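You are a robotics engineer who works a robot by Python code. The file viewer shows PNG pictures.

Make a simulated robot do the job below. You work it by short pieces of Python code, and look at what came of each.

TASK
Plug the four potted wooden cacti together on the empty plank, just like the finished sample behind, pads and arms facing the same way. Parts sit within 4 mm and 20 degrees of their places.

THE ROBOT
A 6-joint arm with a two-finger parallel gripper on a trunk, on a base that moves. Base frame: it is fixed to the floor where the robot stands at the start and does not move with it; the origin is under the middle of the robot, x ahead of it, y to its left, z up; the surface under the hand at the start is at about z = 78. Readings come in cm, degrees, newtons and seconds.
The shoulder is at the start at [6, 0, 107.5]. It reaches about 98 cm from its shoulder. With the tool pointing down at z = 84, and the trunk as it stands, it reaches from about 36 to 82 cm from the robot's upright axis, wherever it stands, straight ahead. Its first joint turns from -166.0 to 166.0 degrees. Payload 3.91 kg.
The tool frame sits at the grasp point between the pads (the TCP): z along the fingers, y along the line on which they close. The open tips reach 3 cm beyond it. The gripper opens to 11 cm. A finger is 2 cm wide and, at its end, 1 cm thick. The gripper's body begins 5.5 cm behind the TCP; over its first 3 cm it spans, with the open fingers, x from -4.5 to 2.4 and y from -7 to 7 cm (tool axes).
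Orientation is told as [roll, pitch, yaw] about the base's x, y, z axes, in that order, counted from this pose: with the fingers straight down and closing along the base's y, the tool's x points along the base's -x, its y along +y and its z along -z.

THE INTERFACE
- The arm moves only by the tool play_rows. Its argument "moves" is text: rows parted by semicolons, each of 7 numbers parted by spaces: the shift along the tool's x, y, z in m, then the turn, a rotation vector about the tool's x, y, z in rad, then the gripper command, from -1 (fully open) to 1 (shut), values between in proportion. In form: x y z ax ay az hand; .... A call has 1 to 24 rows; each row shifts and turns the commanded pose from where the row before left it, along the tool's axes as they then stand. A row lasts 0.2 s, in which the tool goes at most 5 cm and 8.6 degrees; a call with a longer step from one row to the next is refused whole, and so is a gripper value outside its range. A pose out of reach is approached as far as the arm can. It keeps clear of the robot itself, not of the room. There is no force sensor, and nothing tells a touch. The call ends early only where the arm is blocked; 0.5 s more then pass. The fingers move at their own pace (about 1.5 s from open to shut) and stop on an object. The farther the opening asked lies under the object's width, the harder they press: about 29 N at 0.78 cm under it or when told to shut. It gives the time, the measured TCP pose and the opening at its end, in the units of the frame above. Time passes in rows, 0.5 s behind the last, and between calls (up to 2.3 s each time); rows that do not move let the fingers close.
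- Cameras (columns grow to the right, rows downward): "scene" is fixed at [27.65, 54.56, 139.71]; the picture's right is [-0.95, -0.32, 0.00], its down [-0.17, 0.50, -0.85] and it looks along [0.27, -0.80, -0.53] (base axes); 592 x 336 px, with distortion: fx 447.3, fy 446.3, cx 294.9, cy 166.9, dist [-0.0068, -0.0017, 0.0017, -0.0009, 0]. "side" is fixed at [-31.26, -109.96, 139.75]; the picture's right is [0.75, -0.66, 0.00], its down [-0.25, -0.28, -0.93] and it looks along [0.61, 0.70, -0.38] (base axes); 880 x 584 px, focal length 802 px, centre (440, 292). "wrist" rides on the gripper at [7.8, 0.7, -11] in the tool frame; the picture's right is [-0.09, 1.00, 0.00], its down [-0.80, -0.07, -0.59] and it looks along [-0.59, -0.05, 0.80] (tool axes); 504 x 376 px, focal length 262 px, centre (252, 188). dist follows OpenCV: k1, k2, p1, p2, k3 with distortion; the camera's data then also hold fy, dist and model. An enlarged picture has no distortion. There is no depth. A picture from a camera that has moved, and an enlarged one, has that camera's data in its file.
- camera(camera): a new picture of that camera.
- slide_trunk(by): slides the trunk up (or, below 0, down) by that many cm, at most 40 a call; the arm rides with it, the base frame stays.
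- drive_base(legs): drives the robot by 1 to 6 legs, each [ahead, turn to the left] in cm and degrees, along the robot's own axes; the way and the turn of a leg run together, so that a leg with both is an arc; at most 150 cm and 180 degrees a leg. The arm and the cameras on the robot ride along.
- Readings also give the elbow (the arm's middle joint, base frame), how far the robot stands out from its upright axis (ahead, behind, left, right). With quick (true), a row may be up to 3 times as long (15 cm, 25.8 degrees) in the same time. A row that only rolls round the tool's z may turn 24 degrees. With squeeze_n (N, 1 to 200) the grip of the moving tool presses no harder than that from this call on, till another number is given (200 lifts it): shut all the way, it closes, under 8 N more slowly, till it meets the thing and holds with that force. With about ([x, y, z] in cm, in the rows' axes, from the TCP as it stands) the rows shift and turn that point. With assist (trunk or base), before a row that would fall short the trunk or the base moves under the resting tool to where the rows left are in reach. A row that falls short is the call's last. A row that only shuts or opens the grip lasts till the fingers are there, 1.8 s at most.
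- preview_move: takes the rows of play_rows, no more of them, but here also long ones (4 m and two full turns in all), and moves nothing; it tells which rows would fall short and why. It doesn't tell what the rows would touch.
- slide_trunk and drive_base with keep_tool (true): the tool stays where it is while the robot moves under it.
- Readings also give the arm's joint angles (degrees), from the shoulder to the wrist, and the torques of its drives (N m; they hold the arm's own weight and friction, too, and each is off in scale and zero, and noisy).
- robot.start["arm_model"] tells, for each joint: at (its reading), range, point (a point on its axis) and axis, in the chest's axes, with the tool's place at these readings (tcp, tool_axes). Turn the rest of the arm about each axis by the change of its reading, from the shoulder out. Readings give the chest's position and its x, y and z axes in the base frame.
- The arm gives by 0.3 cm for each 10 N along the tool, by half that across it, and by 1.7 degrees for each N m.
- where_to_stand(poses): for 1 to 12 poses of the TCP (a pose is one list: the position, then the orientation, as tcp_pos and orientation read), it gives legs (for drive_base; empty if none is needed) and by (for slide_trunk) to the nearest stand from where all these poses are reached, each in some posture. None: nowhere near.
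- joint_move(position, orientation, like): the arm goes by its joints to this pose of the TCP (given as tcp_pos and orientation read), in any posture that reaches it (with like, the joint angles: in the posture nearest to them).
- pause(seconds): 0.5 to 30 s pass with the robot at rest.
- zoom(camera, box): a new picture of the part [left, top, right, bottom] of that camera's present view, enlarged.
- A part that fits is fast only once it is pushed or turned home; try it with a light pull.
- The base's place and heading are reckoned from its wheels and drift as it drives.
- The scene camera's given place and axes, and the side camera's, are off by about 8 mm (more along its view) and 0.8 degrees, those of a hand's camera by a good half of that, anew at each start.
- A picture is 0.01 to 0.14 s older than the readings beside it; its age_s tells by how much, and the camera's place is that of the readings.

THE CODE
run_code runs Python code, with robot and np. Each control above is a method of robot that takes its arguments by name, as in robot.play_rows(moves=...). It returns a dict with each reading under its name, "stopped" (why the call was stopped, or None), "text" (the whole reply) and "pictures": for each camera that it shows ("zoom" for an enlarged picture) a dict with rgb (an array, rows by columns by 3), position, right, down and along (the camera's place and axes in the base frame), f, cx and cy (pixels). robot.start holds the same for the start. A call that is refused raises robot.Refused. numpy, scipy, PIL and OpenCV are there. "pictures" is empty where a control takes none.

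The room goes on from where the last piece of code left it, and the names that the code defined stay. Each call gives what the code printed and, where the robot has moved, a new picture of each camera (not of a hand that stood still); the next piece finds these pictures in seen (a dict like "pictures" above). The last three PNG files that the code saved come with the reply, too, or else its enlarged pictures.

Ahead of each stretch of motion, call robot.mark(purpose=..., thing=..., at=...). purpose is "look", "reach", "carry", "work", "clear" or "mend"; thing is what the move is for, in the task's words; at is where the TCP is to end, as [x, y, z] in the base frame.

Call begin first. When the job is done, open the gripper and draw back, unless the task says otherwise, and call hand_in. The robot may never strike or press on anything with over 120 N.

Request:
begin()

```text
The code runs in /workdir/runs/start0.
time_s: 0.0
tcp_pos: [36.48, -26.86, 102.08]
orientation: [0.0, 0.1, 0.1]
opening: 10.98
joint angles: [41.2, 11.5, 0.0, 123.2, 0.0, 45.3, -41.2]
joint torques: [0.45, -11.47, -0.22, -6.51, -0.06, -0.05, 0.0]
elbow: [15.03, -7.73, 145.76]
trunk travel left (down, up): [-50.0, 11.0]
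robot x, y, heading: [-0.03, -0.07, 0.0]
stands out: [42.6, 26.0, 26.3, 33.8]
chest position: [0.05, 0.13, 107.43]
chest axes: [[1.0, 0.0001, -0.0001], [-0.0001, 1.0, 0.0], [0.0001, 0.0, 1.0]]
at 0 s; pictures: scene, wrist, side
```

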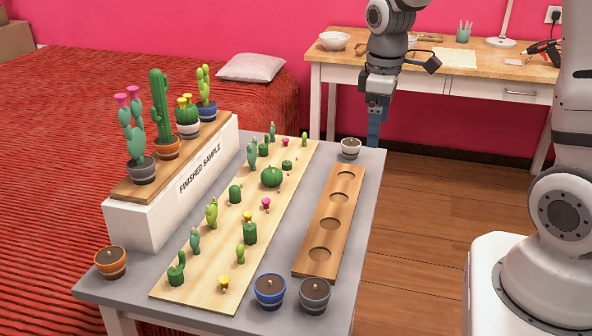

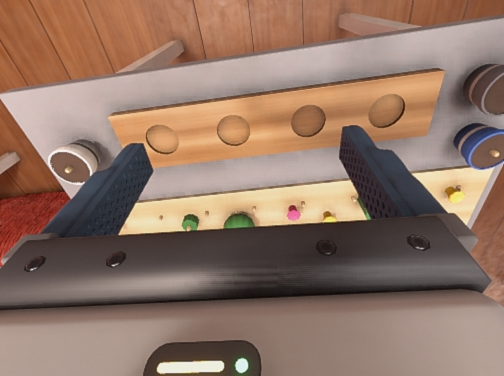

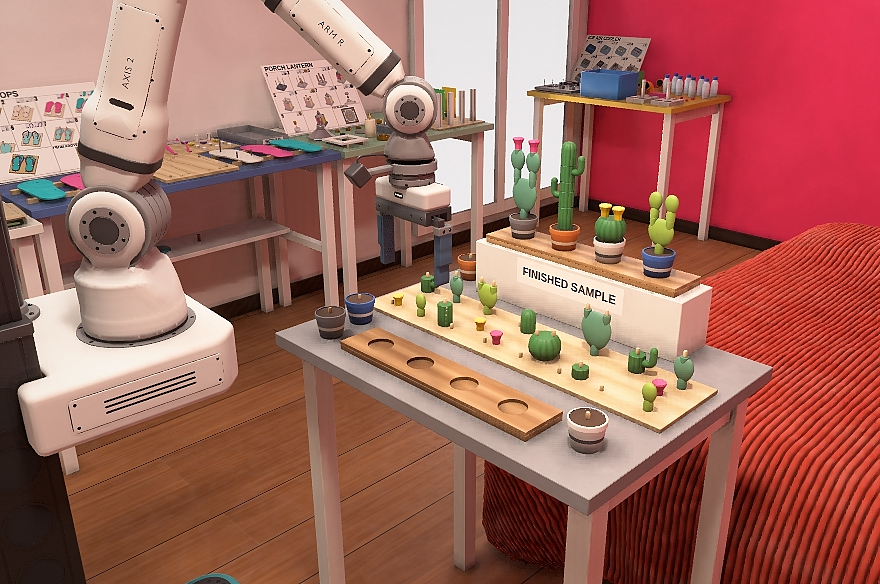

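```python
print(robot.start.keys())
print(robot.start['arm_model'])
for k,v in robot.start['pictures'].items():
    print(k, {a:(b if a!='rgb' else b.shape) for a,b in v.items()})
r=robot.zoom(camera='side', box=[480,120,720,300])
print(r['text'])
r2=robot.zoom(camera='scene', box=[90,50,250,210])
import os; print(os.getcwd(), os.listdir('.'))
```

```text
dict_keys(['stopped', 'text', 'time_s', 'tcp_pos', 'orientation', 'opening', 'joint angles', 'joint torques', 'elbow', 'trunk travel left (down, up)', 'robot x, y, heading', 'stands out', 'chest position', 'chest axes', 'pictures', 'arm_model'])
{'at': [41.21, 11.54, 0.0, 123.16, 0.0, 45.31, -41.21], 'range': [[-164.0, 164.0], [-84.0, 118.0], [0.0, 0.0], [2.0, 147.0], [-164.0, 164.0], [-115.0, 115.0], [-172.0, 172.0]], 'point': [[5.99, 0.0, -15.98], [5.99, 0.0, 0.02], [7.8, -1.58, 11.77], [14.8, -7.71, 38.45], [23.13, -15.01, 32.81], [36.58, -26.79, 15.12], [36.58, -26.79, 8.12]], 'axis': [[0.0001, 0.0, -1.0], [0.6588, 0.7523, 0.0], [0.0, 0.0, 0.0], [0.6588, 0.7523, 0.0], [0.5348, -0.4684, -0.7033], [0.6588, 0.7523, 0.0], [0.0, 0.0, -1.0]], 'slides': [False, False, False, False, False, False, False], 'tcp': [36.58, -26.79, -5.38], 'tool_axes': [[-1.0, 0.0, 0.0], [0.0, 1.0, 0.0], [0.0, 0.0, -1.0]]}
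scene {'position': array([ 27.65,  54.56, 139.71]), 'right': array([-0.9483, -0.3174,  0.    ]), 'down': array([-0.1685,  0.5033, -0.8476]), 'along': array([ 0.269 , -0.8037, -0.5307]), 'f': 447.3, 'cx': 294.9, 'cy': 166.9, 'fy': 446.3, 'dist': array([-0.0068, -0.0017,  0.0017, -0.0009,  0.    ]), 'model': 'radial', 'age_s': 0.12, 'rgb': (336, 592, 3)}
wrist {'position': array([ 28.86, -25.97, 112.98]), 'right': array([ 8.680e-02,  9.962e-01, -9.000e-04]), 'down': array([ 0.8011, -0.0693,  0.5944]), 'along': array([ 0.5921, -0.0523, -0.8042]), 'f': 261.9, 'cx': 252.0, 'cy': 188.0, 'age_s': 0.106, 'rgb': (376, 504, 3)}
side {'position': array([ -31.26, -109.96,  139.75]), 'right': array([ 0.7522, -0.6589,  0.    ]), 'down': array([-0.2481, -0.2832, -0.9264]), 'along': array([ 0.6104,  0.6969, -0.3765]), 'f': 802.3, 'cx': 440.0, 'cy': 292.0, 'age_s': 0.123, 'rgb': (584, 880, 3)}
3.24 times; it has an f, cx and cy of its own
/workdir/runs/start0 ['now.json', '.link', '.new', '.mark', '.shown', 'printed.txt', 'pics']
at 0 s; pictures: 002_zoom.png, 003_zoom.png
```

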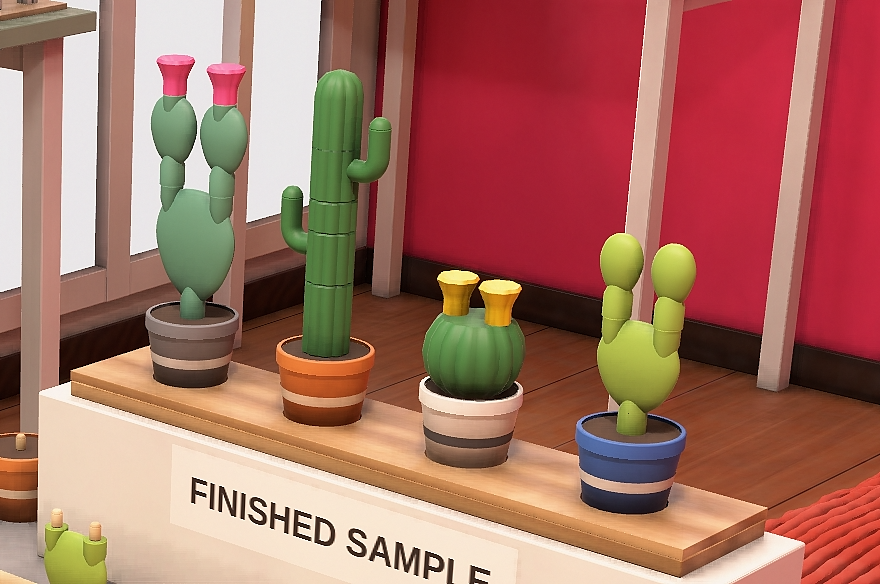

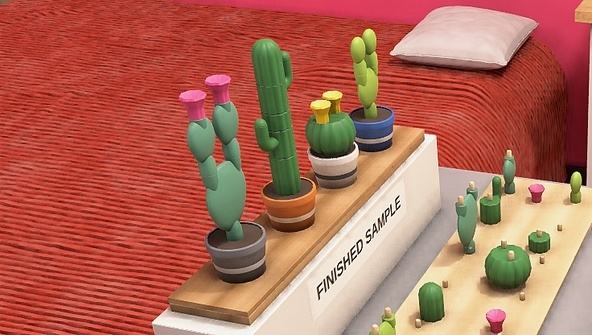

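```python
from PIL import Image
Z={}
def zoom(cam,box,name=None):
    r=robot.zoom(camera=cam, box=box)
    p=r['pictures']['zoom']
    if name: Z[name]=p
    return p
a=zoom('side',[370,250,530,356],'sA')
b=zoom('side',[500,295,660,401],'sB')
c=zoom('side',[560,340,720,460],'sC')
for p in (a,b,c): print({k:(v if k!='rgb' else v.shape) for k,v in p.items()})
```

```text
{'position': array([ -31.26, -109.96,  139.75]), 'right': array([ 0.7522, -0.6589,  0.    ]), 'down': array([-0.2481, -0.2832, -0.9264]), 'along': array([ 0.6104,  0.6969, -0.3765]), 'f': 4412.4, 'cx': 385.0, 'cy': 231.5, 'age_s': 0.123, 'rgb': (584, 880, 3)}
{'position': array([ -31.26, -109.96,  139.75]), 'right': array([ 0.7522, -0.6589,  0.    ]), 'down': array([-0.2481, -0.2832, -0.9264]), 'along': array([ 0.6104,  0.6969, -0.3765]), 'f': 4412.4, 'cx': -330.0, 'cy': -16.0, 'age_s': 0.123, 'rgb': (584, 880, 3)}
{'position': array([ -31.26, -109.96,  139.75]), 'right': array([ 0.7522, -0.6589,  0.    ]), 'down': array([-0.2481, -0.2832, -0.9264]), 'along': array([ 0.6104,  0.6969, -0.3765]), 'f': 3904.3, 'cx': -533.3, 'cy': -233.6, 'age_s': 0.123, 'rgb': (584, 880, 3)}
at 0 s; pictures: 004_zoom.png, 005_zoom.png, 006_zoom.png
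```

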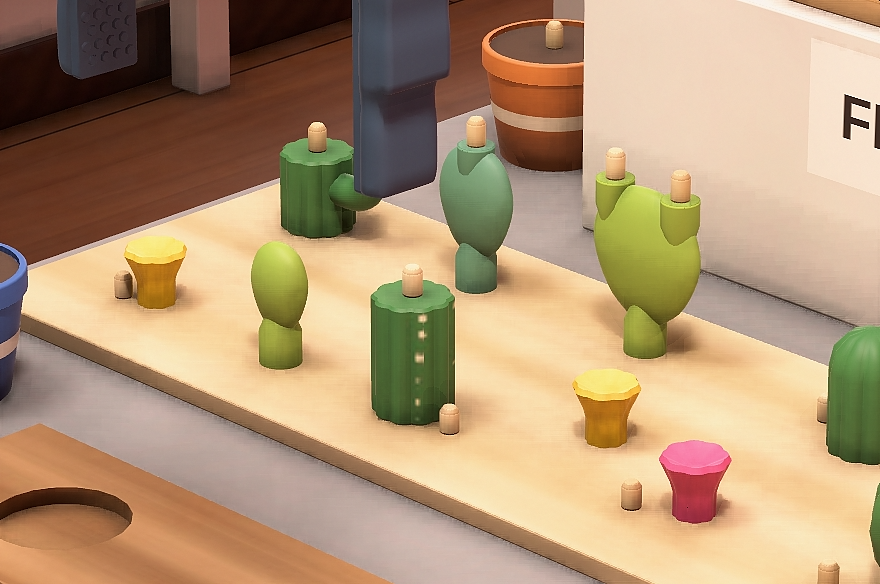

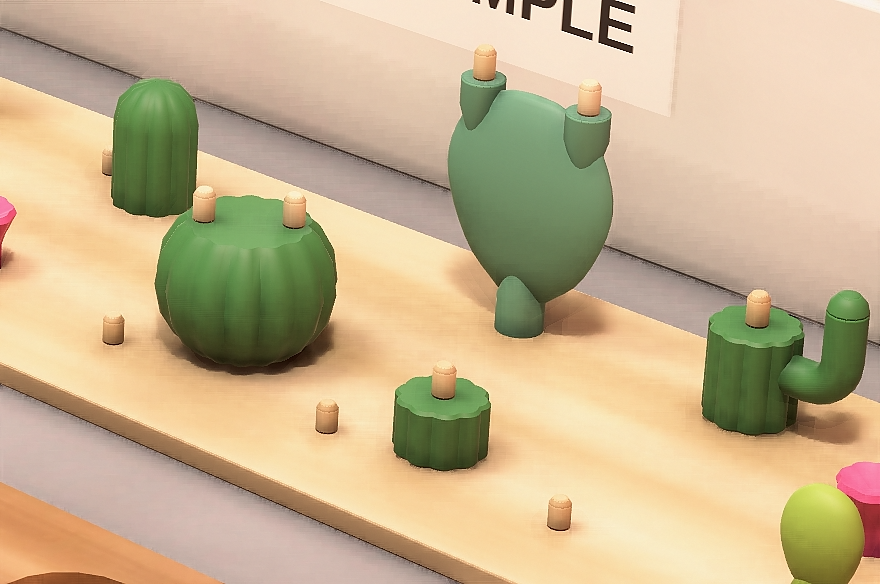

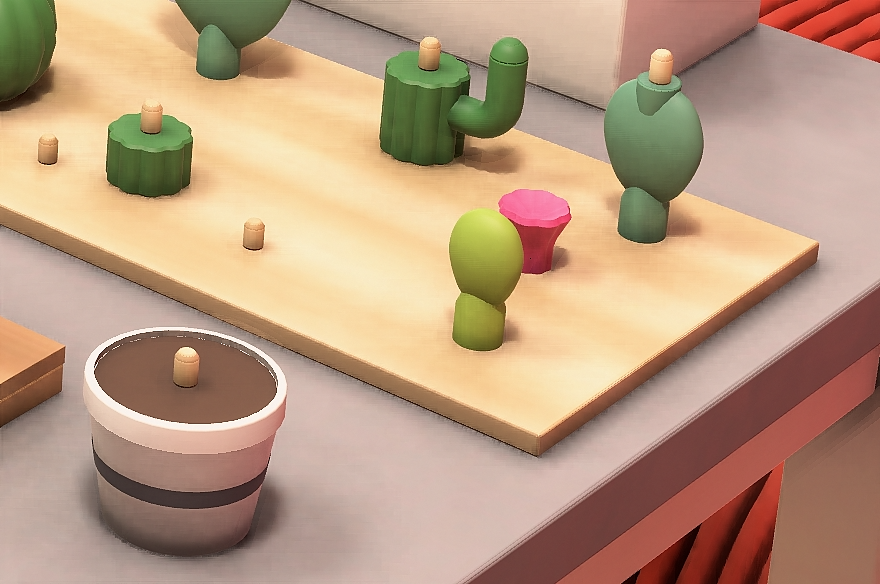

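```python
a=zoom('scene',[140,225,340,336],'cA')
b=zoom('scene',[180,170,320,250],'cB')
c=zoom('scene',[230,112,370,192],'cC')
for p in (a,b,c): print({k:(v if k!='rgb' else v.shape) for k,v in p.items()})
```

```text
{'position': array([ 27.65,  54.56, 139.71]), 'right': array([-0.9483, -0.3174,  0.    ]), 'down': array([-0.1685,  0.5033, -0.8476]), 'along': array([ 0.269 , -0.8037, -0.5307]), 'f': 1323.8, 'cx': 458.1, 'cy': -169.4, 'age_s': 0.12, 'rgb': (335, 592, 3)}
{'position': array([ 27.65,  54.56, 139.71]), 'right': array([-0.9483, -0.3174,  0.    ]), 'down': array([-0.1685,  0.5033, -0.8476]), 'along': array([ 0.269 , -0.8037, -0.5307]), 'f': 1865.9, 'cx': 483.1, 'cy': -12.8, 'age_s': 0.12, 'rgb': (335, 592, 3)}
{'position': array([ 27.65,  54.56, 139.71]), 'right': array([-0.9483, -0.3174,  0.    ]), 'down': array([-0.1685,  0.5033, -0.8476]), 'along': array([ 0.269 , -0.8037, -0.5307]), 'f': 1864.0, 'cx': 274.5, 'cy': 229.7, 'age_s': 0.12, 'rgb': (335, 592, 3)}
at 0 s; pictures: 007_zoom.png, 008_zoom.png, 009_zoom.png
```

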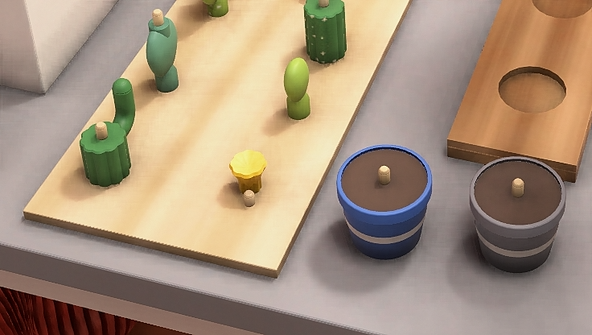

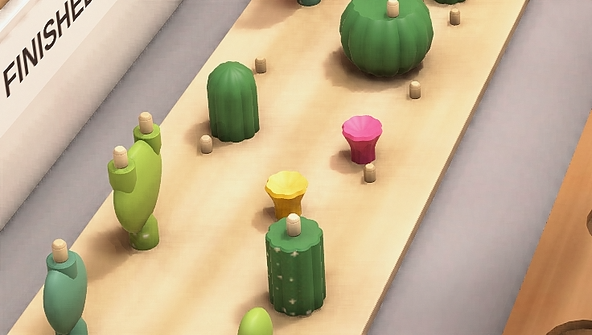

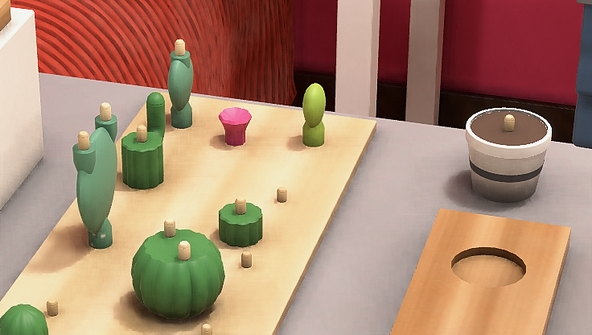

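```python
a=zoom('side',[490,130,640,260],'sS1')
b=zoom('side',[580,185,700,290],'sS2')
c=zoom('scene',[110,60,210,190],'cS1')
```

```text
at 0 s; pictures: 010_zoom.png, 011_zoom.png, 012_zoom.png
```

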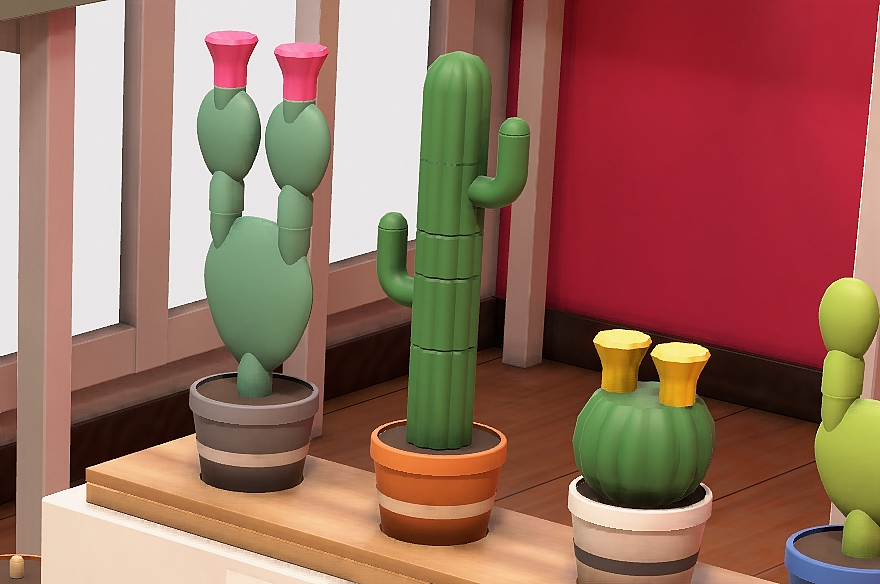

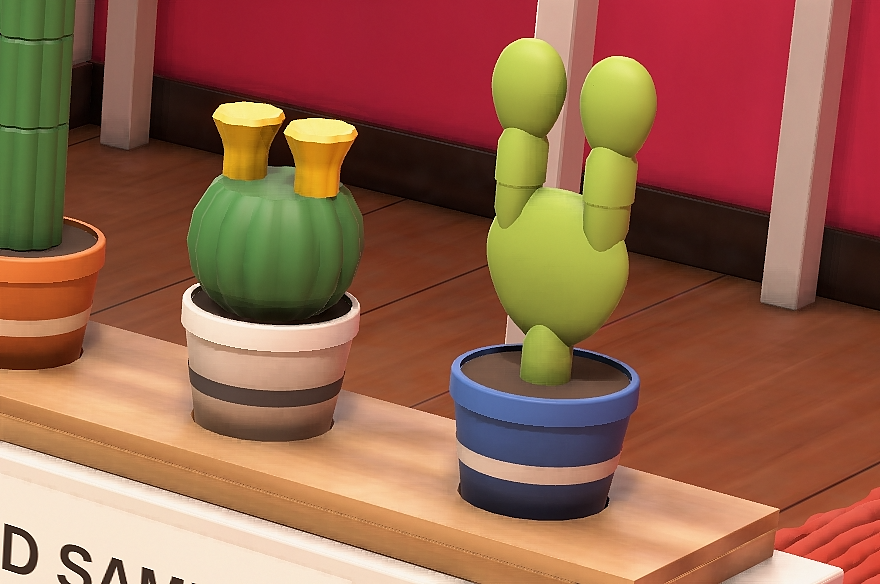

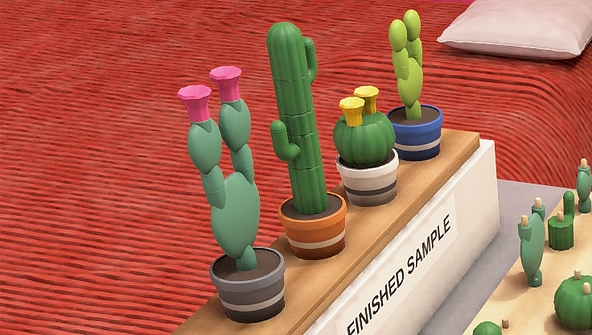

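```python
import cv2, pickle, numpy as np
from scipy.spatial.transform import Rotation as Rot
from scipy.optimize import least_squares
os.makedirs('w',exist_ok=True)
BASE={k:{a:b for a,b in v.items() if a!='rgb'} for k,v in robot.start['pictures'].items()}
def mosaic(cam,box,S=6):
    B=BASE[cam]
    W,H={'side':(880,584),'scene':(592,336),'wrist':(504,376)}[cam]
    tw,th=W/6.0,H/6.0
    l,t,r,b=box
    OW,OH=int((r-l)*S),int((b-t)*S)
    f=B['f']*S; cx=(B['cx']-l)*S; cy=(B['cy']-t)*S
    acc=np.zeros((OH,OW,3),np.float32); wt=np.zeros((OH,OW),np.float32)
    nx=max(1,int(np.ceil((r-l-tw)/(tw*0.88)))+1); ny=max(1,int(np.ceil((b-t-th)/(th*0.88)))+1)
    last=None
    for x0 in np.linspace(l,max(l,r-tw),nx):
        for y0 in np.linspace(t,max(t,b-th),ny):
            bx=[int(round(x0)),int(round(y0)),min(W,int(round(x0+tw))),min(H,int(round(y0+th)))]
            p=robot.zoom(camera=cam,box=bx)['pictures']['zoom']; last=p
            s=f/p['f']
            # continuous coords (pixel centre = index+0.5)
            M=np.array([[s,0,cx-0.5+s*(0.5-p['cx'])],[0,s,cy-0.5+s*(0.5-p['cy'])]])
            h,w=p['rgb'].shape[:2]
            yy,xx=np.mgrid[0:h,0:w]
            m=np.minimum(np.minimum(xx+1,w-xx),np.minimum(yy+1,h-yy)).astype(np.float32)
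            m=np.clip(m-2,0.001,20)
            wi=cv2.warpAffine(m,M,(OW,OH))
            acc+=cv2.warpAffine(p['rgb'].astype(np.float32),M,(OW,OH),flags=cv2.INTER_CUBIC,borderMode=cv2.BORDER_REPLICATE)*wi[...,None]; wt+=wi
    img=np.clip(acc/np.maximum(wt,1e-6)[...,None],0,255).astype(np.uint8)
    return dict(rgb=img,f=f,cx=cx,cy=cy,position=last['position'],right=last['right'],down=last['down'],along=last['along'],cam=cam)
M_side=mosaic('side',[290,120,780,520])
M_scene=mosaic('scene',[70,50,400,336])
Image.fromarray(M_side['rgb']).save('w/m_side.png'); Image.fromarray(M_scene['rgb']).save('w/m_scene.png')
print(M_side['rgb'].shape,M_scene['rgb'].shape)
```

```text
(2400, 2940, 3) (1716, 1980, 3)
at 0 s; pictures: m_scene.png
```

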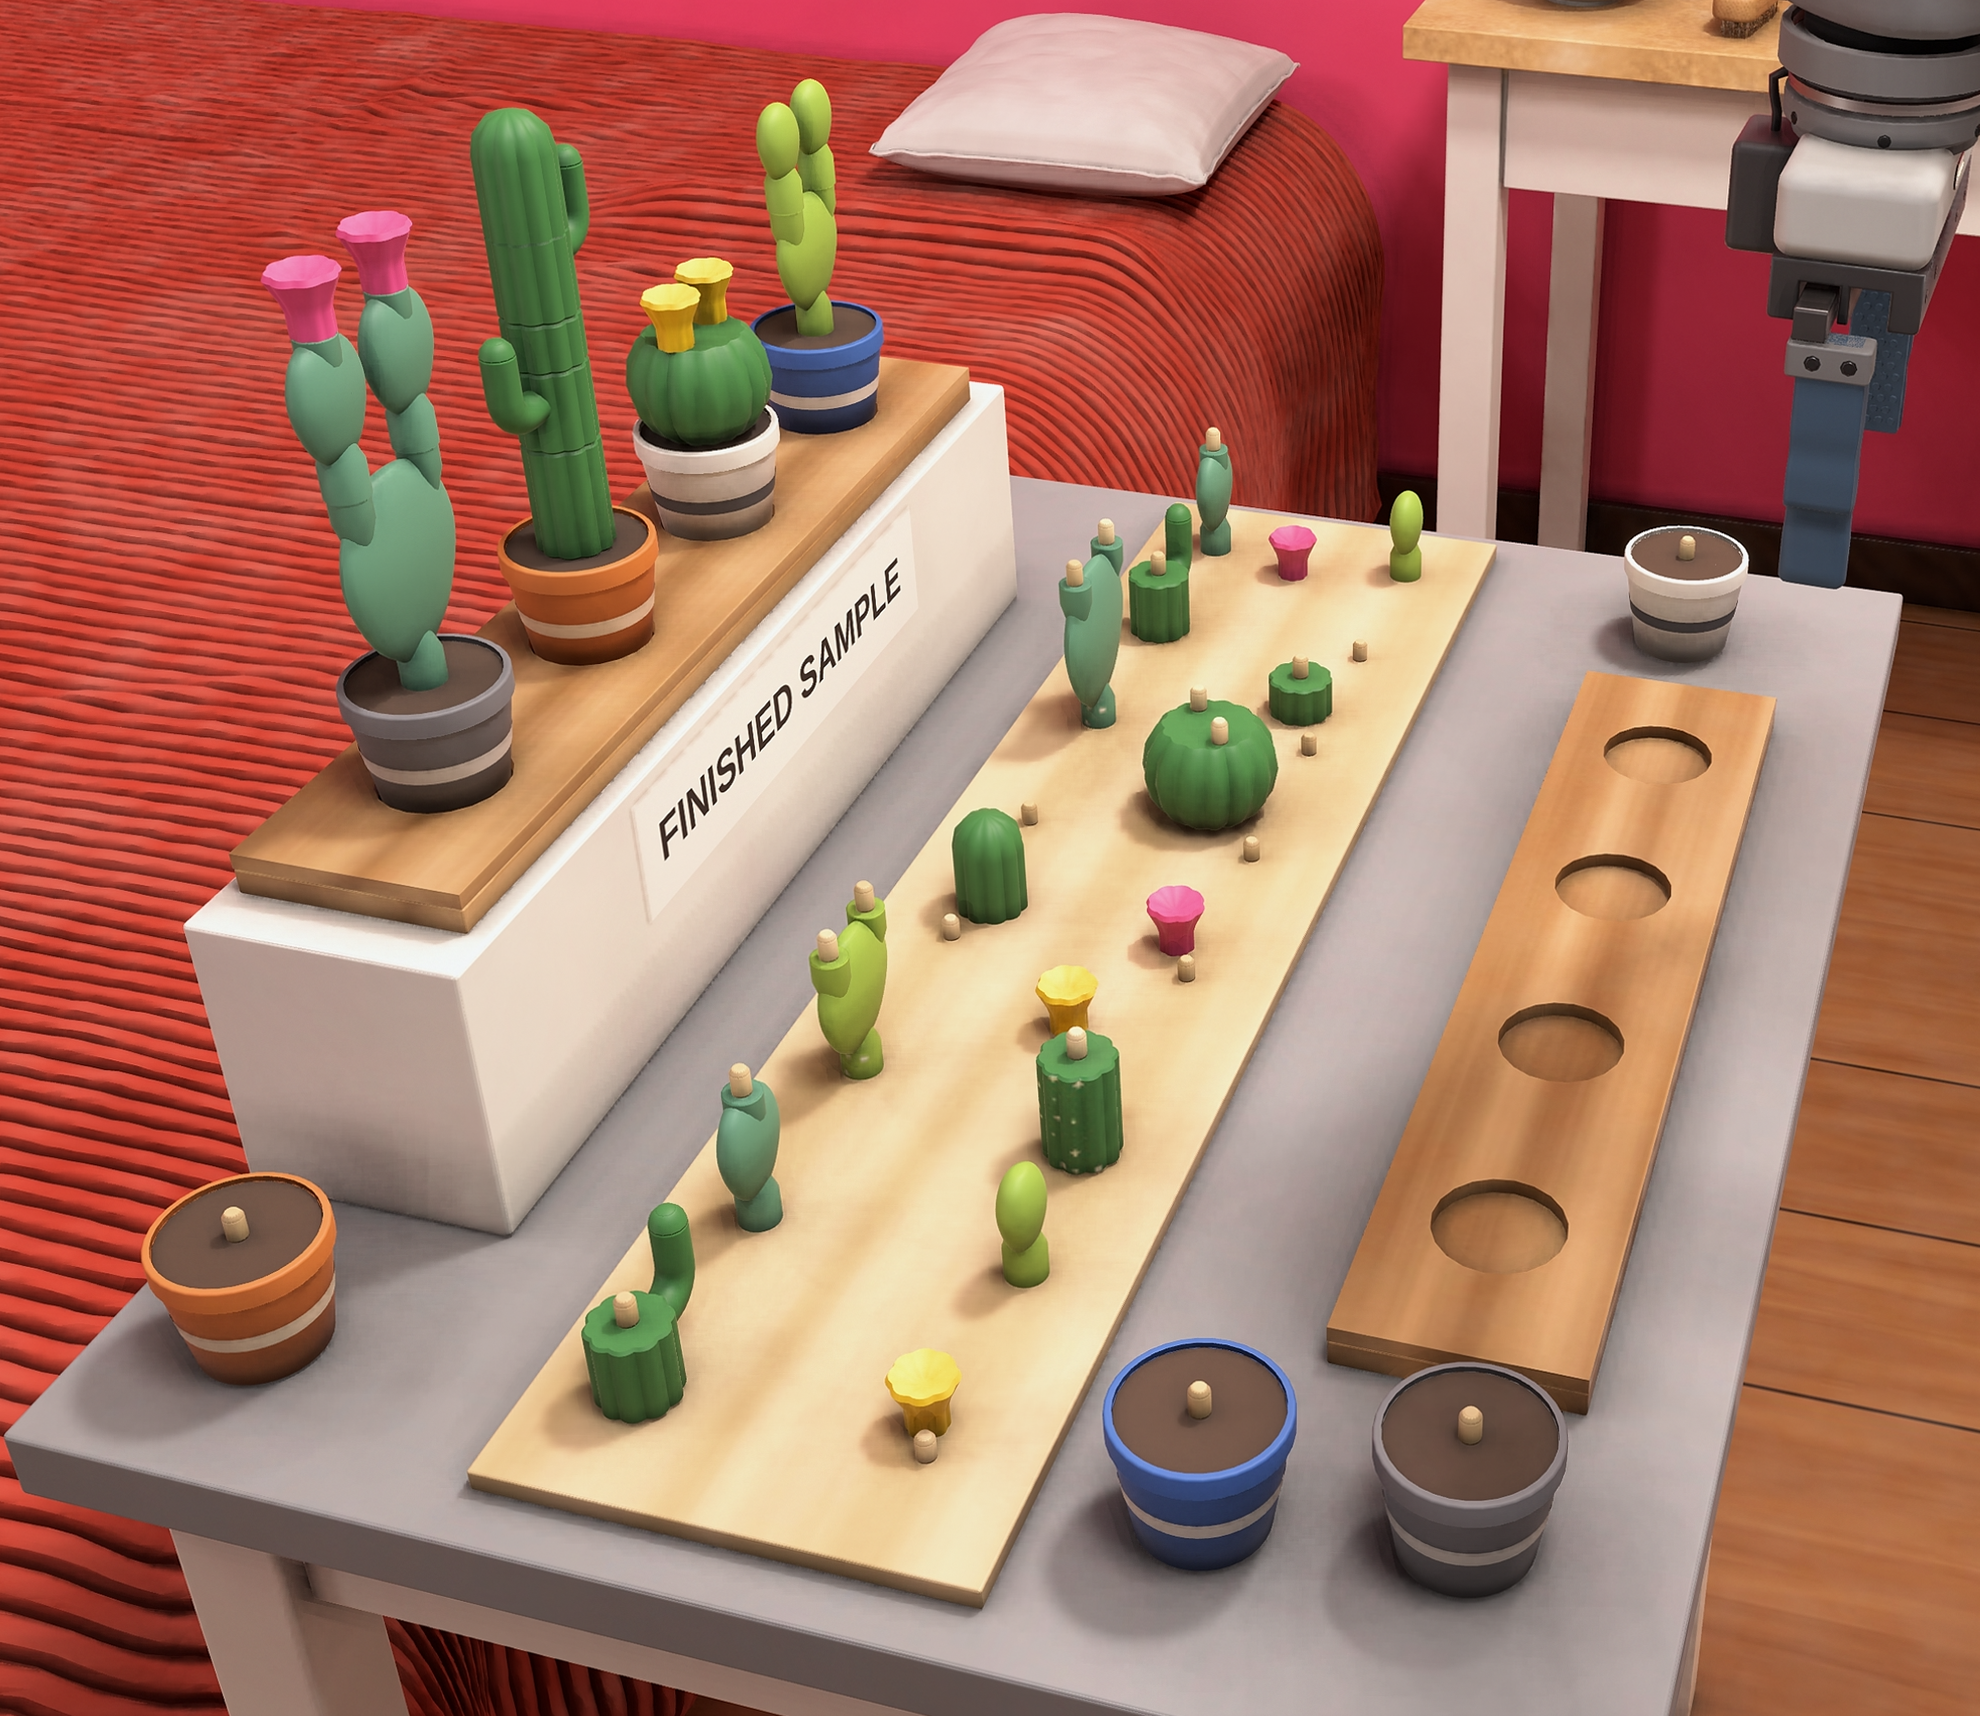

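```python
im=M_side['rgb']
Image.fromarray(im[300:1900,100:1700]).save('w/s1.png')
Image.fromarray(im[900:2400,1300:2940]).save('w/s2.png')
```

```text
at 0 s; pictures: s1.png, s2.png
```

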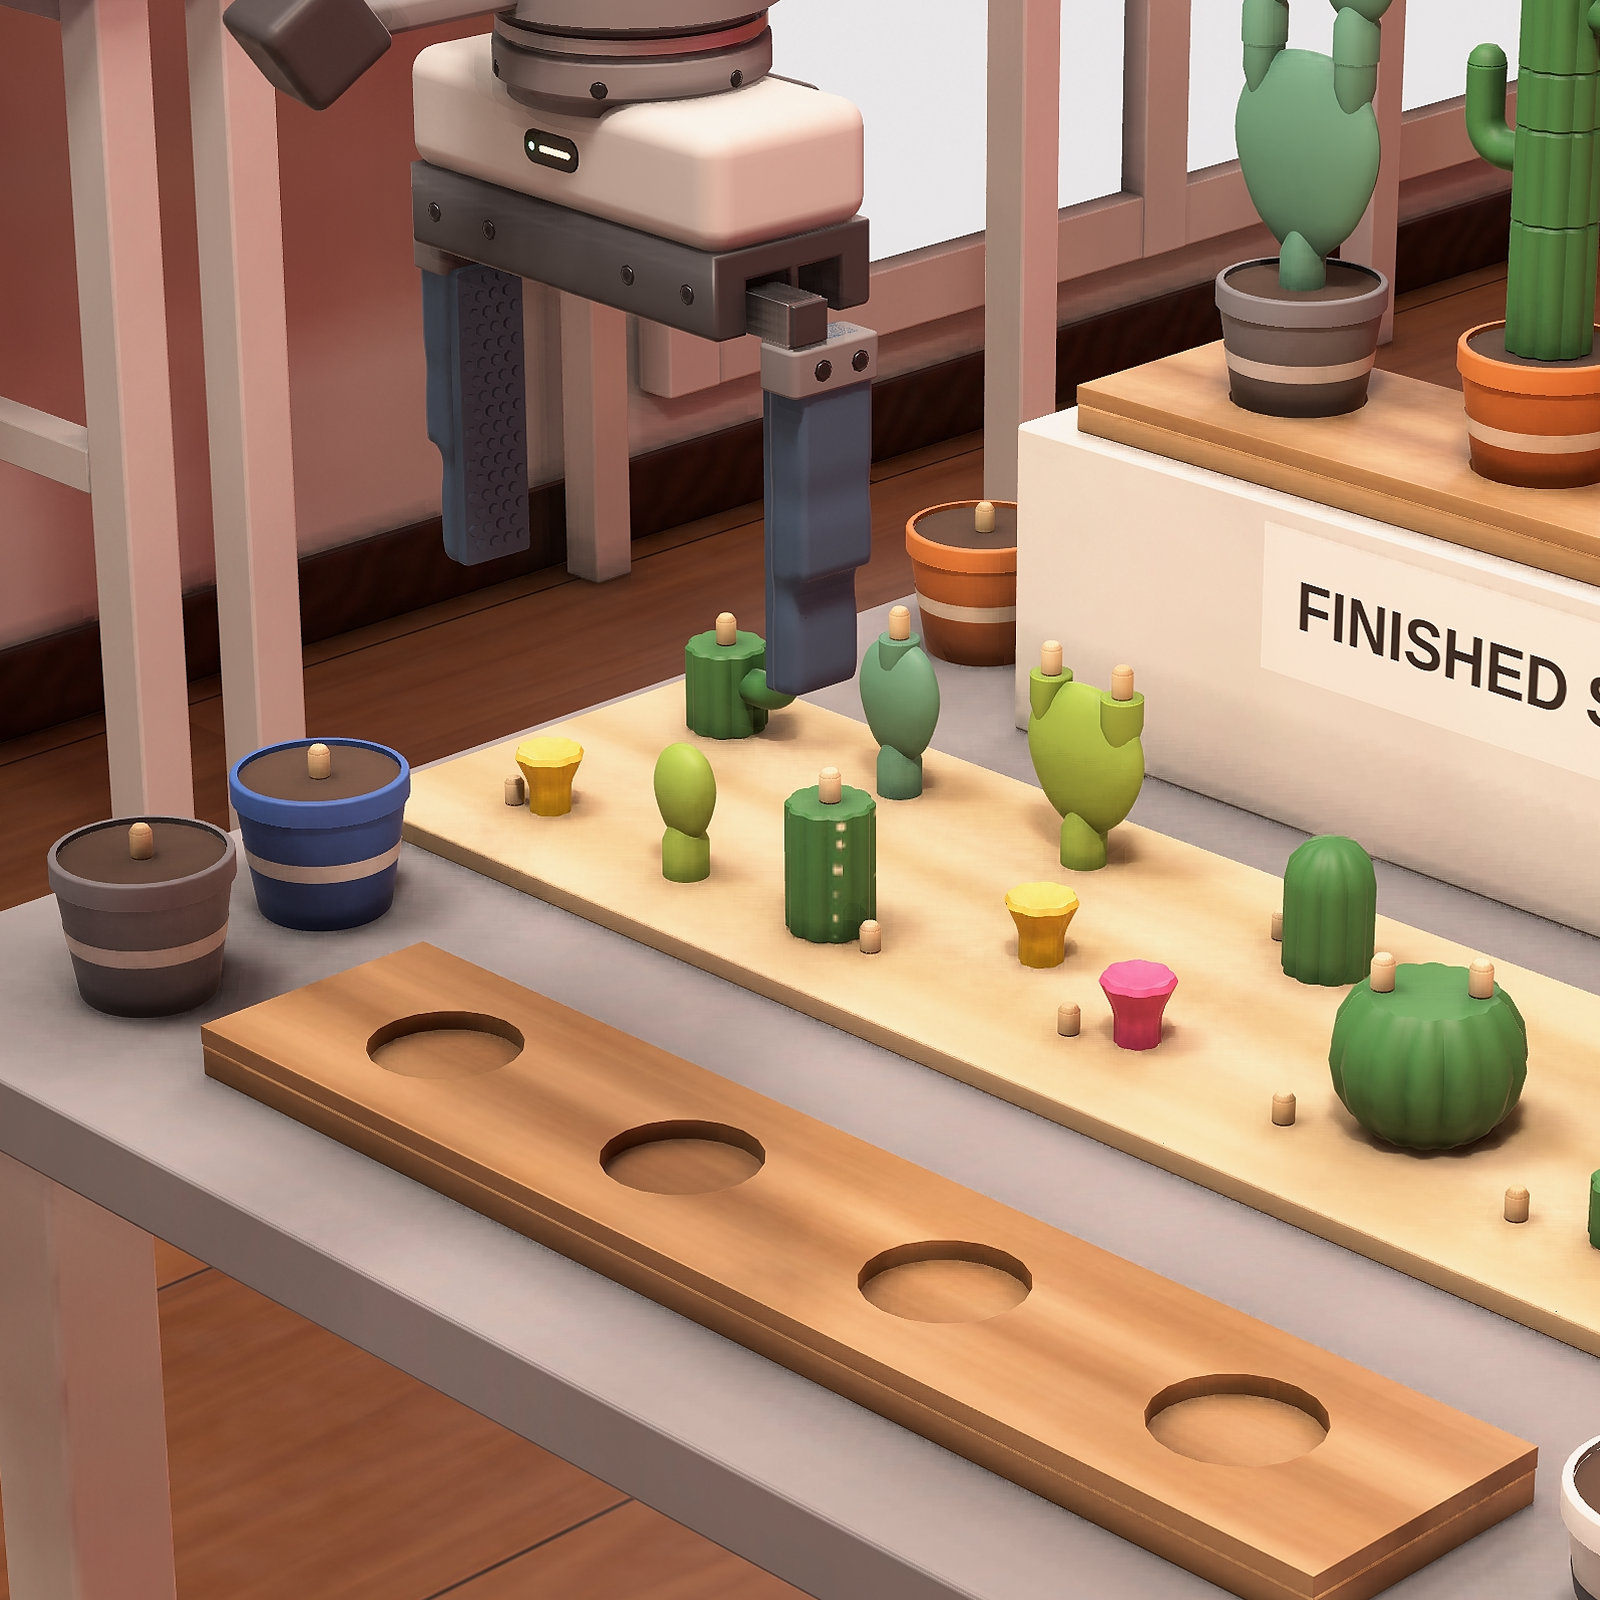

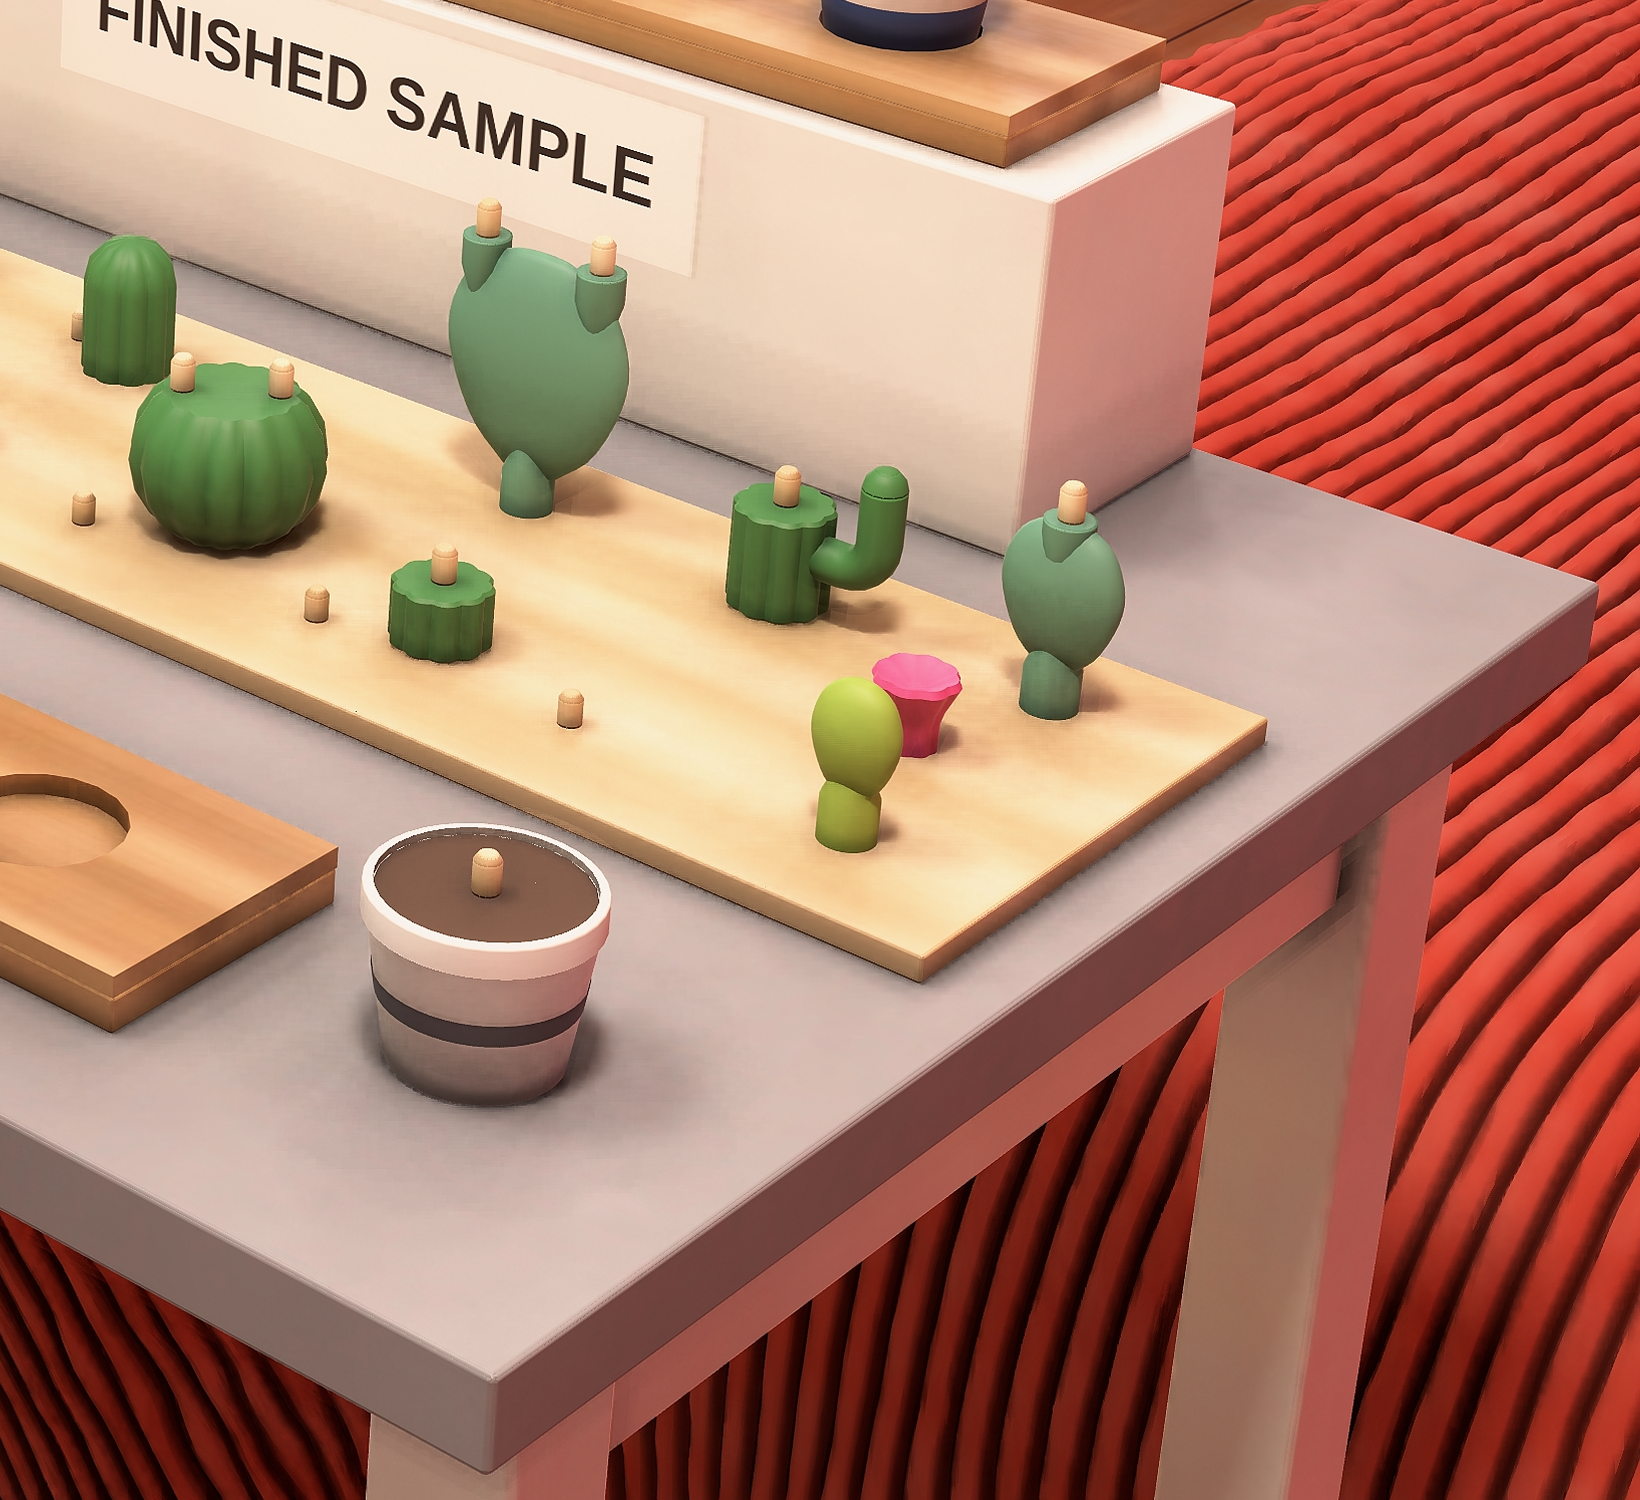

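```python
def mosaic(cam,box,S=6):
    B=BASE[cam]
    W,H={'side':(880,584),'scene':(592,336),'wrist':(504,376)}[cam]
    tw,th=W/float(S),H/float(S)
    l,t,r,b=[int(round(v)) for v in box]
    l=max(l,0);t=max(t,0);r=min(r,W);b=min(b,H)
    OW,OH=int((r-l)*S),int((b-t)*S)
    f=B['f']*S; cx=(B['cx']-l)*S; cy=(B['cy']-t)*S
    acc=np.zeros((OH,OW,3),np.float32); wt=np.zeros((OH,OW),np.float32)
    nx=max(1,int(np.ceil((r-l-tw)/(tw*0.88)))+1); ny=max(1,int(np.ceil((b-t-th)/(th*0.88)))+1)
    last=None
    for x0 in np.linspace(min(l,W-tw),max(min(l,W-tw),r-tw),nx):
        for y0 in np.linspace(min(t,H-th),max(min(t,H-th),b-th),ny):
            bx=[int(round(x0)),int(round(y0)),min(W,int(round(x0+tw))),min(H,int(round(y0+th)))]
            rr=robot.zoom(camera=cam,box=bx); p=rr['pictures']['zoom']; last=p
            s=f/p['f']
            M=np.array([[s,0,cx-0.5+s*(0.5-p['cx'])],[0,s,cy-0.5+s*(0.5-p['cy'])]])
            h,w=p['rgb'].shape[:2]
            yy,xx=np.mgrid[0:h,0:w]
            m=np.minimum(np.minimum(xx+1,w-xx),np.minimum(yy+1,h-yy)).astype(np.float32)
            m=np.clip(m-2,0.001,20)
            wi=cv2.warpAffine(m,M,(OW,OH))
            acc+=cv2.warpAffine(p['rgb'].astype(np.float32),M,(OW,OH),flags=cv2.INTER_CUBIC,borderMode=cv2.BORDER_REPLICATE)*wi[...,None]; wt+=wi
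    img=np.clip(acc/np.maximum(wt,1e-6)[...,None],0,255).astype(np.uint8)
    return dict(rgb=img,f=f,cx=cx,cy=cy,position=last['position'],right=last['right'],down=last['down'],along=last['along'],cam=cam)
M_w0=mosaic('wrist',[0,20,504,290],S=4)
Image.fromarray(M_w0['rgb']).save('w/m_w0.png')
def ray(p,uv):
    d=p['along']+p['right']*(uv[0]-p['cx'])/p['f']+p['down']*(uv[1]-p['cy'])/p['f']
    return p['position'],d/np.linalg.norm(d)
def tri(obs):
    A=np.zeros((3,3));b=np.zeros(3)
    for p,uv in obs:
        o,d=ray(p,uv);P=np.eye(3)-np.outer(d,d);A+=P;b+=P@o
    X=np.linalg.solve(A,b)
    e=[np.linalg.norm(np.cross(X-ray(p,uv)[0],ray(p,uv)[1])) for p,uv in obs]
    return X,e
s1=lambda u,v:(u+100,v+300)
s2=lambda u,v:(u+1300,v+900)
C={'orange':((234,1224),s1(985,517)),'blue':((1199,1399),s1(318,761)),'grey':((1470,1423),s1(141,840)),'white':((1686,547),s2(487,872)),
'armA':((625,1308),s1(725,629)),'teal1':((740,1079),s1(899,623)),'limeL':((827,945),s1(1051,657)),'limeR':((864,896),s1(1122,682)),
'tall':((1076,1042),s1(830,785)),'ballL':((1219,730),s1(1383,972)),'ballR':((1198,698),s1(1482,978)),'tealL':((1074,573),s2(489,217)),'tealR':((1105,532),s2(603,256)),
'short':((1300,666),s2(445,563)),'armB':((1158,563),s2(787,486)),'teal2':((1213,440),s2(1072,502)),
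'e1':((925,1446),s1(514,790)),'e3':((1186,968),s1(1069,1019)),'e4':((1251,848),s1(1283,1108)),'e5':((1308,744),s1(1516,1204)),'e6':((1359,650),s2(570,708)),
'pk1':((1327,1328),s1(424,941)),'pk2':((1588,1380),s1(201,1026)),'pk3':((1588,672),s1(1538,1448)),'pk4':((1776,698),s1(1314,1577)),
'bd3':((1496,545),s2(922,958)),'sp1':((463,897),s1(1077,383)),'sp2':((968,367),s2(1008,117)),'pd1':((459,977),s1(1018,423)),'pd2':((1003,385),s2(1053,204))}
for k,(a,b) in C.items():
    X,e=tri([(M_scene,a),(M_side,b)]);print(k,X.round(2),np.round(e,2))
```

```text
orange [79.86  7.09 82.32] [0.17 0.17]
blue [48.94  4.47 82.3 ] [0.02 0.02]
grey [41.33  2.93 82.31] [0.02 0.02]
white [ 47.25 -50.84  81.88] [0.47 0.47]
armA [66.84  5.98 81.72] [0.09 0.09]
teal1 [67.28 -2.16 84.09] [0.18 0.18]
limeL [67.65 -8.78 84.67] [0.26 0.26]
limeR [ 67.81 -11.77  84.64] [0.28 0.28]
tall [58.51 -8.65 82.85] [0.19 0.19]
ballL [ 61.2  -28.75  82.61] [0.38 0.38]
ballR [ 62.93 -30.85  82.58] [0.43 0.43]
tealL [ 69.04 -32.85  86.3 ] [0.51 0.51]
tealR [ 69.28 -36.63  86.25] [0.54 0.54]
short [ 61.22 -38.23  80.21] [0.48 0.48]
armB [ 69.66 -42.95  81.4 ] [0.58 0.58]
teal2 [ 70.12 -51.13  83.72] [0.69 0.69]
e1 [57.4   5.54 78.61] [0.05 0.05]
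e3 [ 58.8  -18.86  78.47] [0.27 0.27]
e4 [ 59.26 -27.01  78.42] [0.32 0.32]
e5 [ 59.76 -35.15  78.33] [0.41 0.41]
e6 [ 60.25 -43.35  78.29] [0.49 0.49]
pk1 [47.57 -2.56 78.91] [0.09 0.09]
pk2 [39.24 -2.95 78.9 ] [0.01 0.01]
pk3 [ 49.97 -44.28  78.55] [0.46 0.46]
pk4 [ 41.66 -44.62  78.55] [0.37 0.37]
bd3 [ 57.52 -56.    77.65] [0.61 0.61]
sp1 [75.87 -1.31 90.05] [0.34 0.34]
sp2 [ 78.38 -43.04  89.79] [0.63 0.63]
pd1 [75.04  0.57 88.42] [0.28 0.28]
pd2 [ 77.76 -45.1   88.06] [0.6 0.6]
at 0 s; pictures: none, as the robot has not moved
```

View /workdir/runs/start0/w/m_w0.png

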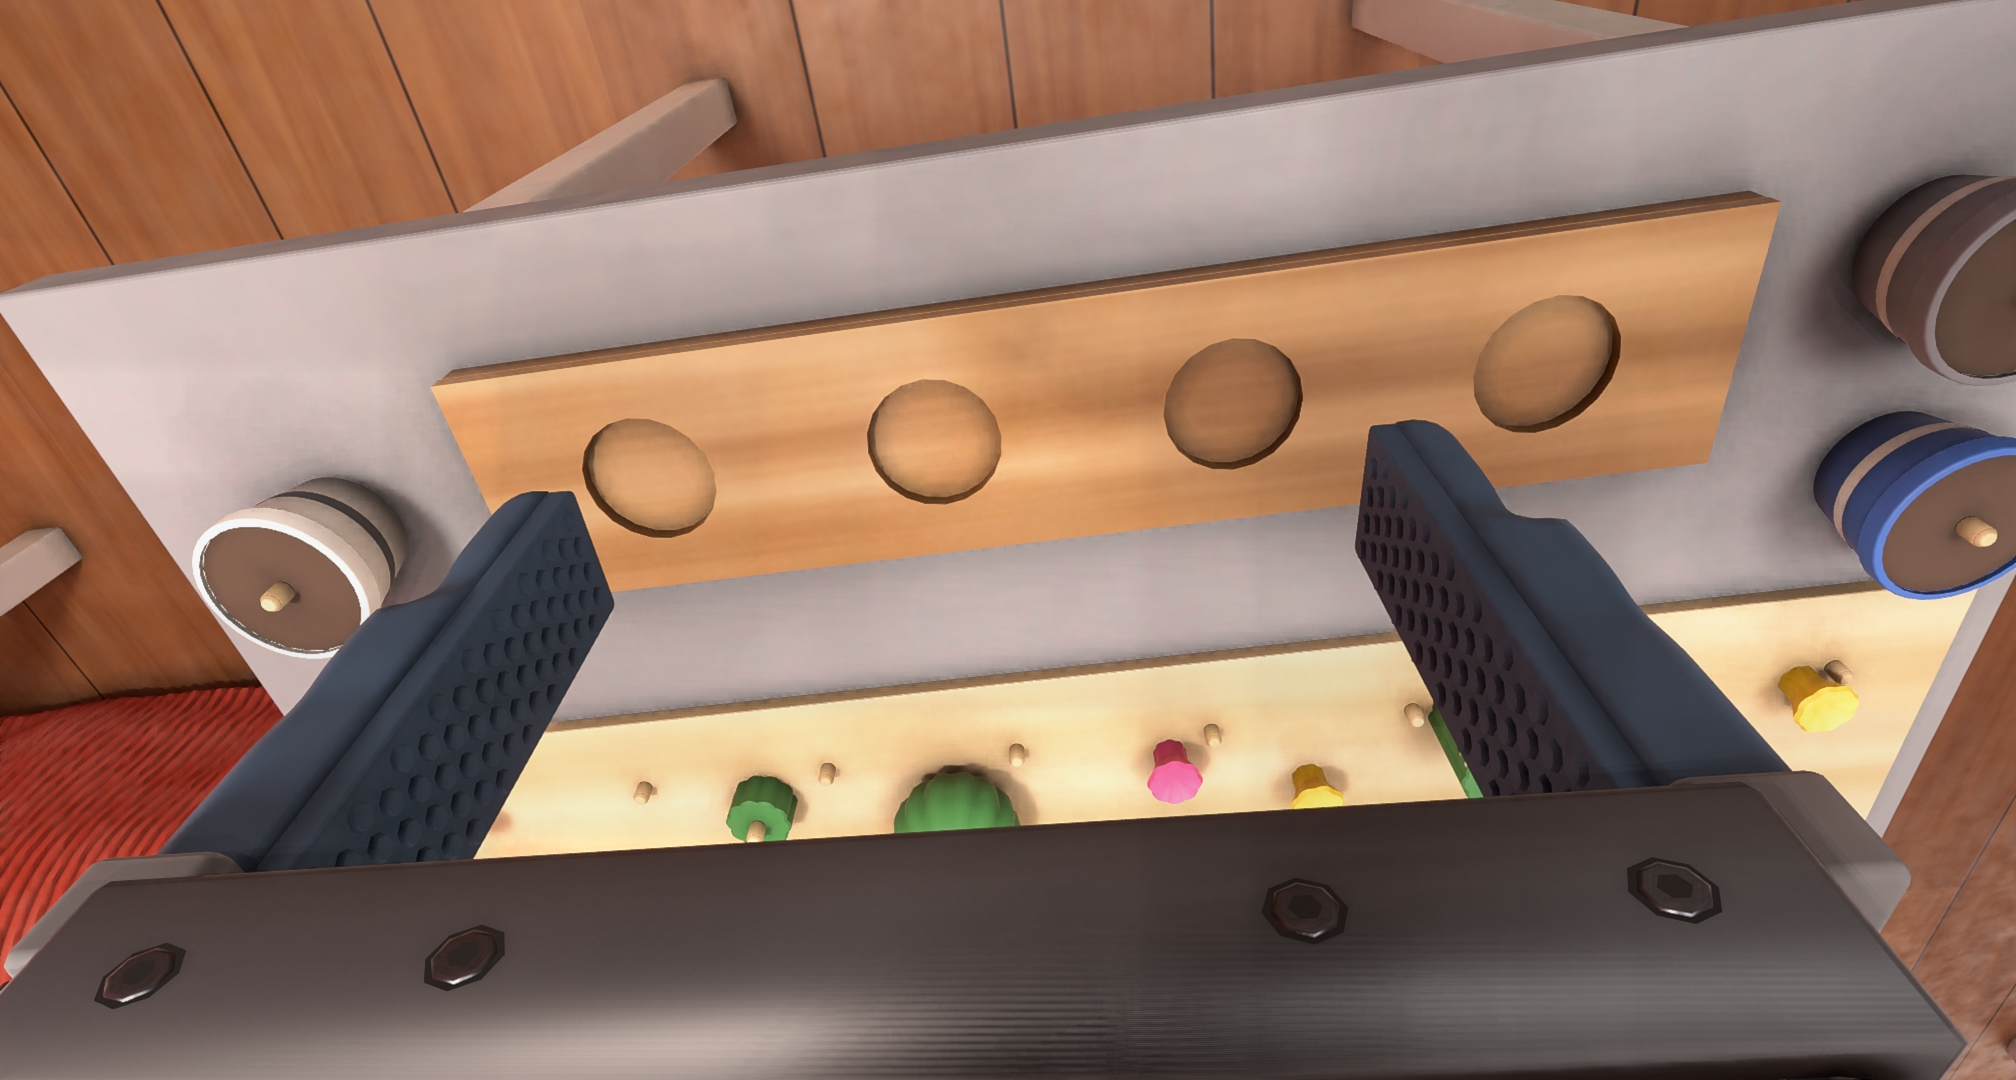

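```python
def crop(p,uv,half=32,k=5,marks=(),grid=False):
    u,v=uv
    M=np.array([[k,0,half*k-0.5-k*(u-0.5)],[0,k,half*k-0.5-k*(v-0.5)]],float)
    im=cv2.warpAffine(p['rgb'],M,(int(2*half*k),int(2*half*k)),flags=cv2.INTER_CUBIC)
    for m in marks:
        c=(int(round((m[0]-u+half)*k-0.5)),int(round((m[1]-v+half)*k-0.5)))
        cv2.drawMarker(im,c,(0,255,255) if len(m)<3 else m[2],cv2.MARKER_CROSS,9,1)
    return im
def sheet(ims,n,name,labels=None):
    h=max(i.shape[0] for i in ims);w=max(i.shape[1] for i in ims)
    R=(len(ims)+n-1)//n
    S=np.zeros((R*h,n*w,3),np.uint8)
    for i,im in enumerate(ims):
        im=im.copy()
        if labels: cv2.putText(im,labels[i],(3,14),cv2.FONT_HERSHEY_SIMPLEX,0.5,(255,255,255),1)
        S[(i//n)*h:(i//n)*h+im.shape[0],(i%n)*w:(i%n)*w+im.shape[1]]=im
    Image.fromarray(S).save(name)
ks=['orange','blue','grey','white','armA','teal1','limeL','tall','e3','e4']
sheet([crop(M_scene,C[k][0],marks=[C[k][0]]) for k in ks]+[crop(M_side,C[k][1],marks=[C[k][1]]) for k in ks],5,'d.png',ks+ks)
r=robot.camera(camera='wrist'); print(r['text']); print({k:v for k,v in r.items() if k not in('pictures','text')})
print({k:v for k,v in robot.start.items() if k not in('pictures','text','arm_model')})
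print({k:v for k,v in r['pictures']['wrist'].items() if k!='rgb'})
```

```text
taken
{'stopped': None, 'taken': ''}
{'stopped': None, 'time_s': 0.0, 'tcp_pos': [36.48, -26.86, 102.08], 'orientation': [0.0, 0.1, 0.1], 'opening': 10.98, 'joint angles': [41.2, 11.5, 0.0, 123.2, 0.0, 45.3, -41.2], 'joint torques': [0.45, -11.47, -0.22, -6.51, -0.06, -0.05, 0.0], 'elbow': [15.03, -7.73, 145.76], 'trunk travel left (down, up)': [-50.0, 11.0], 'robot x, y, heading': [-0.03, -0.07, 0.0], 'stands out': [42.6, 26.0, 26.3, 33.8], 'chest position': [0.05, 0.13, 107.43], 'chest axes': [[1.0, 0.0001, -0.0001], [-0.0001, 1.0, 0.0], [0.0001, 0.0, 1.0]]}
{'position': array([ 28.86, -25.97, 112.98]), 'right': array([ 8.680e-02,  9.962e-01, -9.000e-04]), 'down': array([ 0.8011, -0.0693,  0.5944]), 'along': array([ 0.5921, -0.0523, -0.8042]), 'f': 261.9, 'cx': 252.0, 'cy': 188.0, 'age_s': 0.106}
at 0 s; pictures: d.png
```

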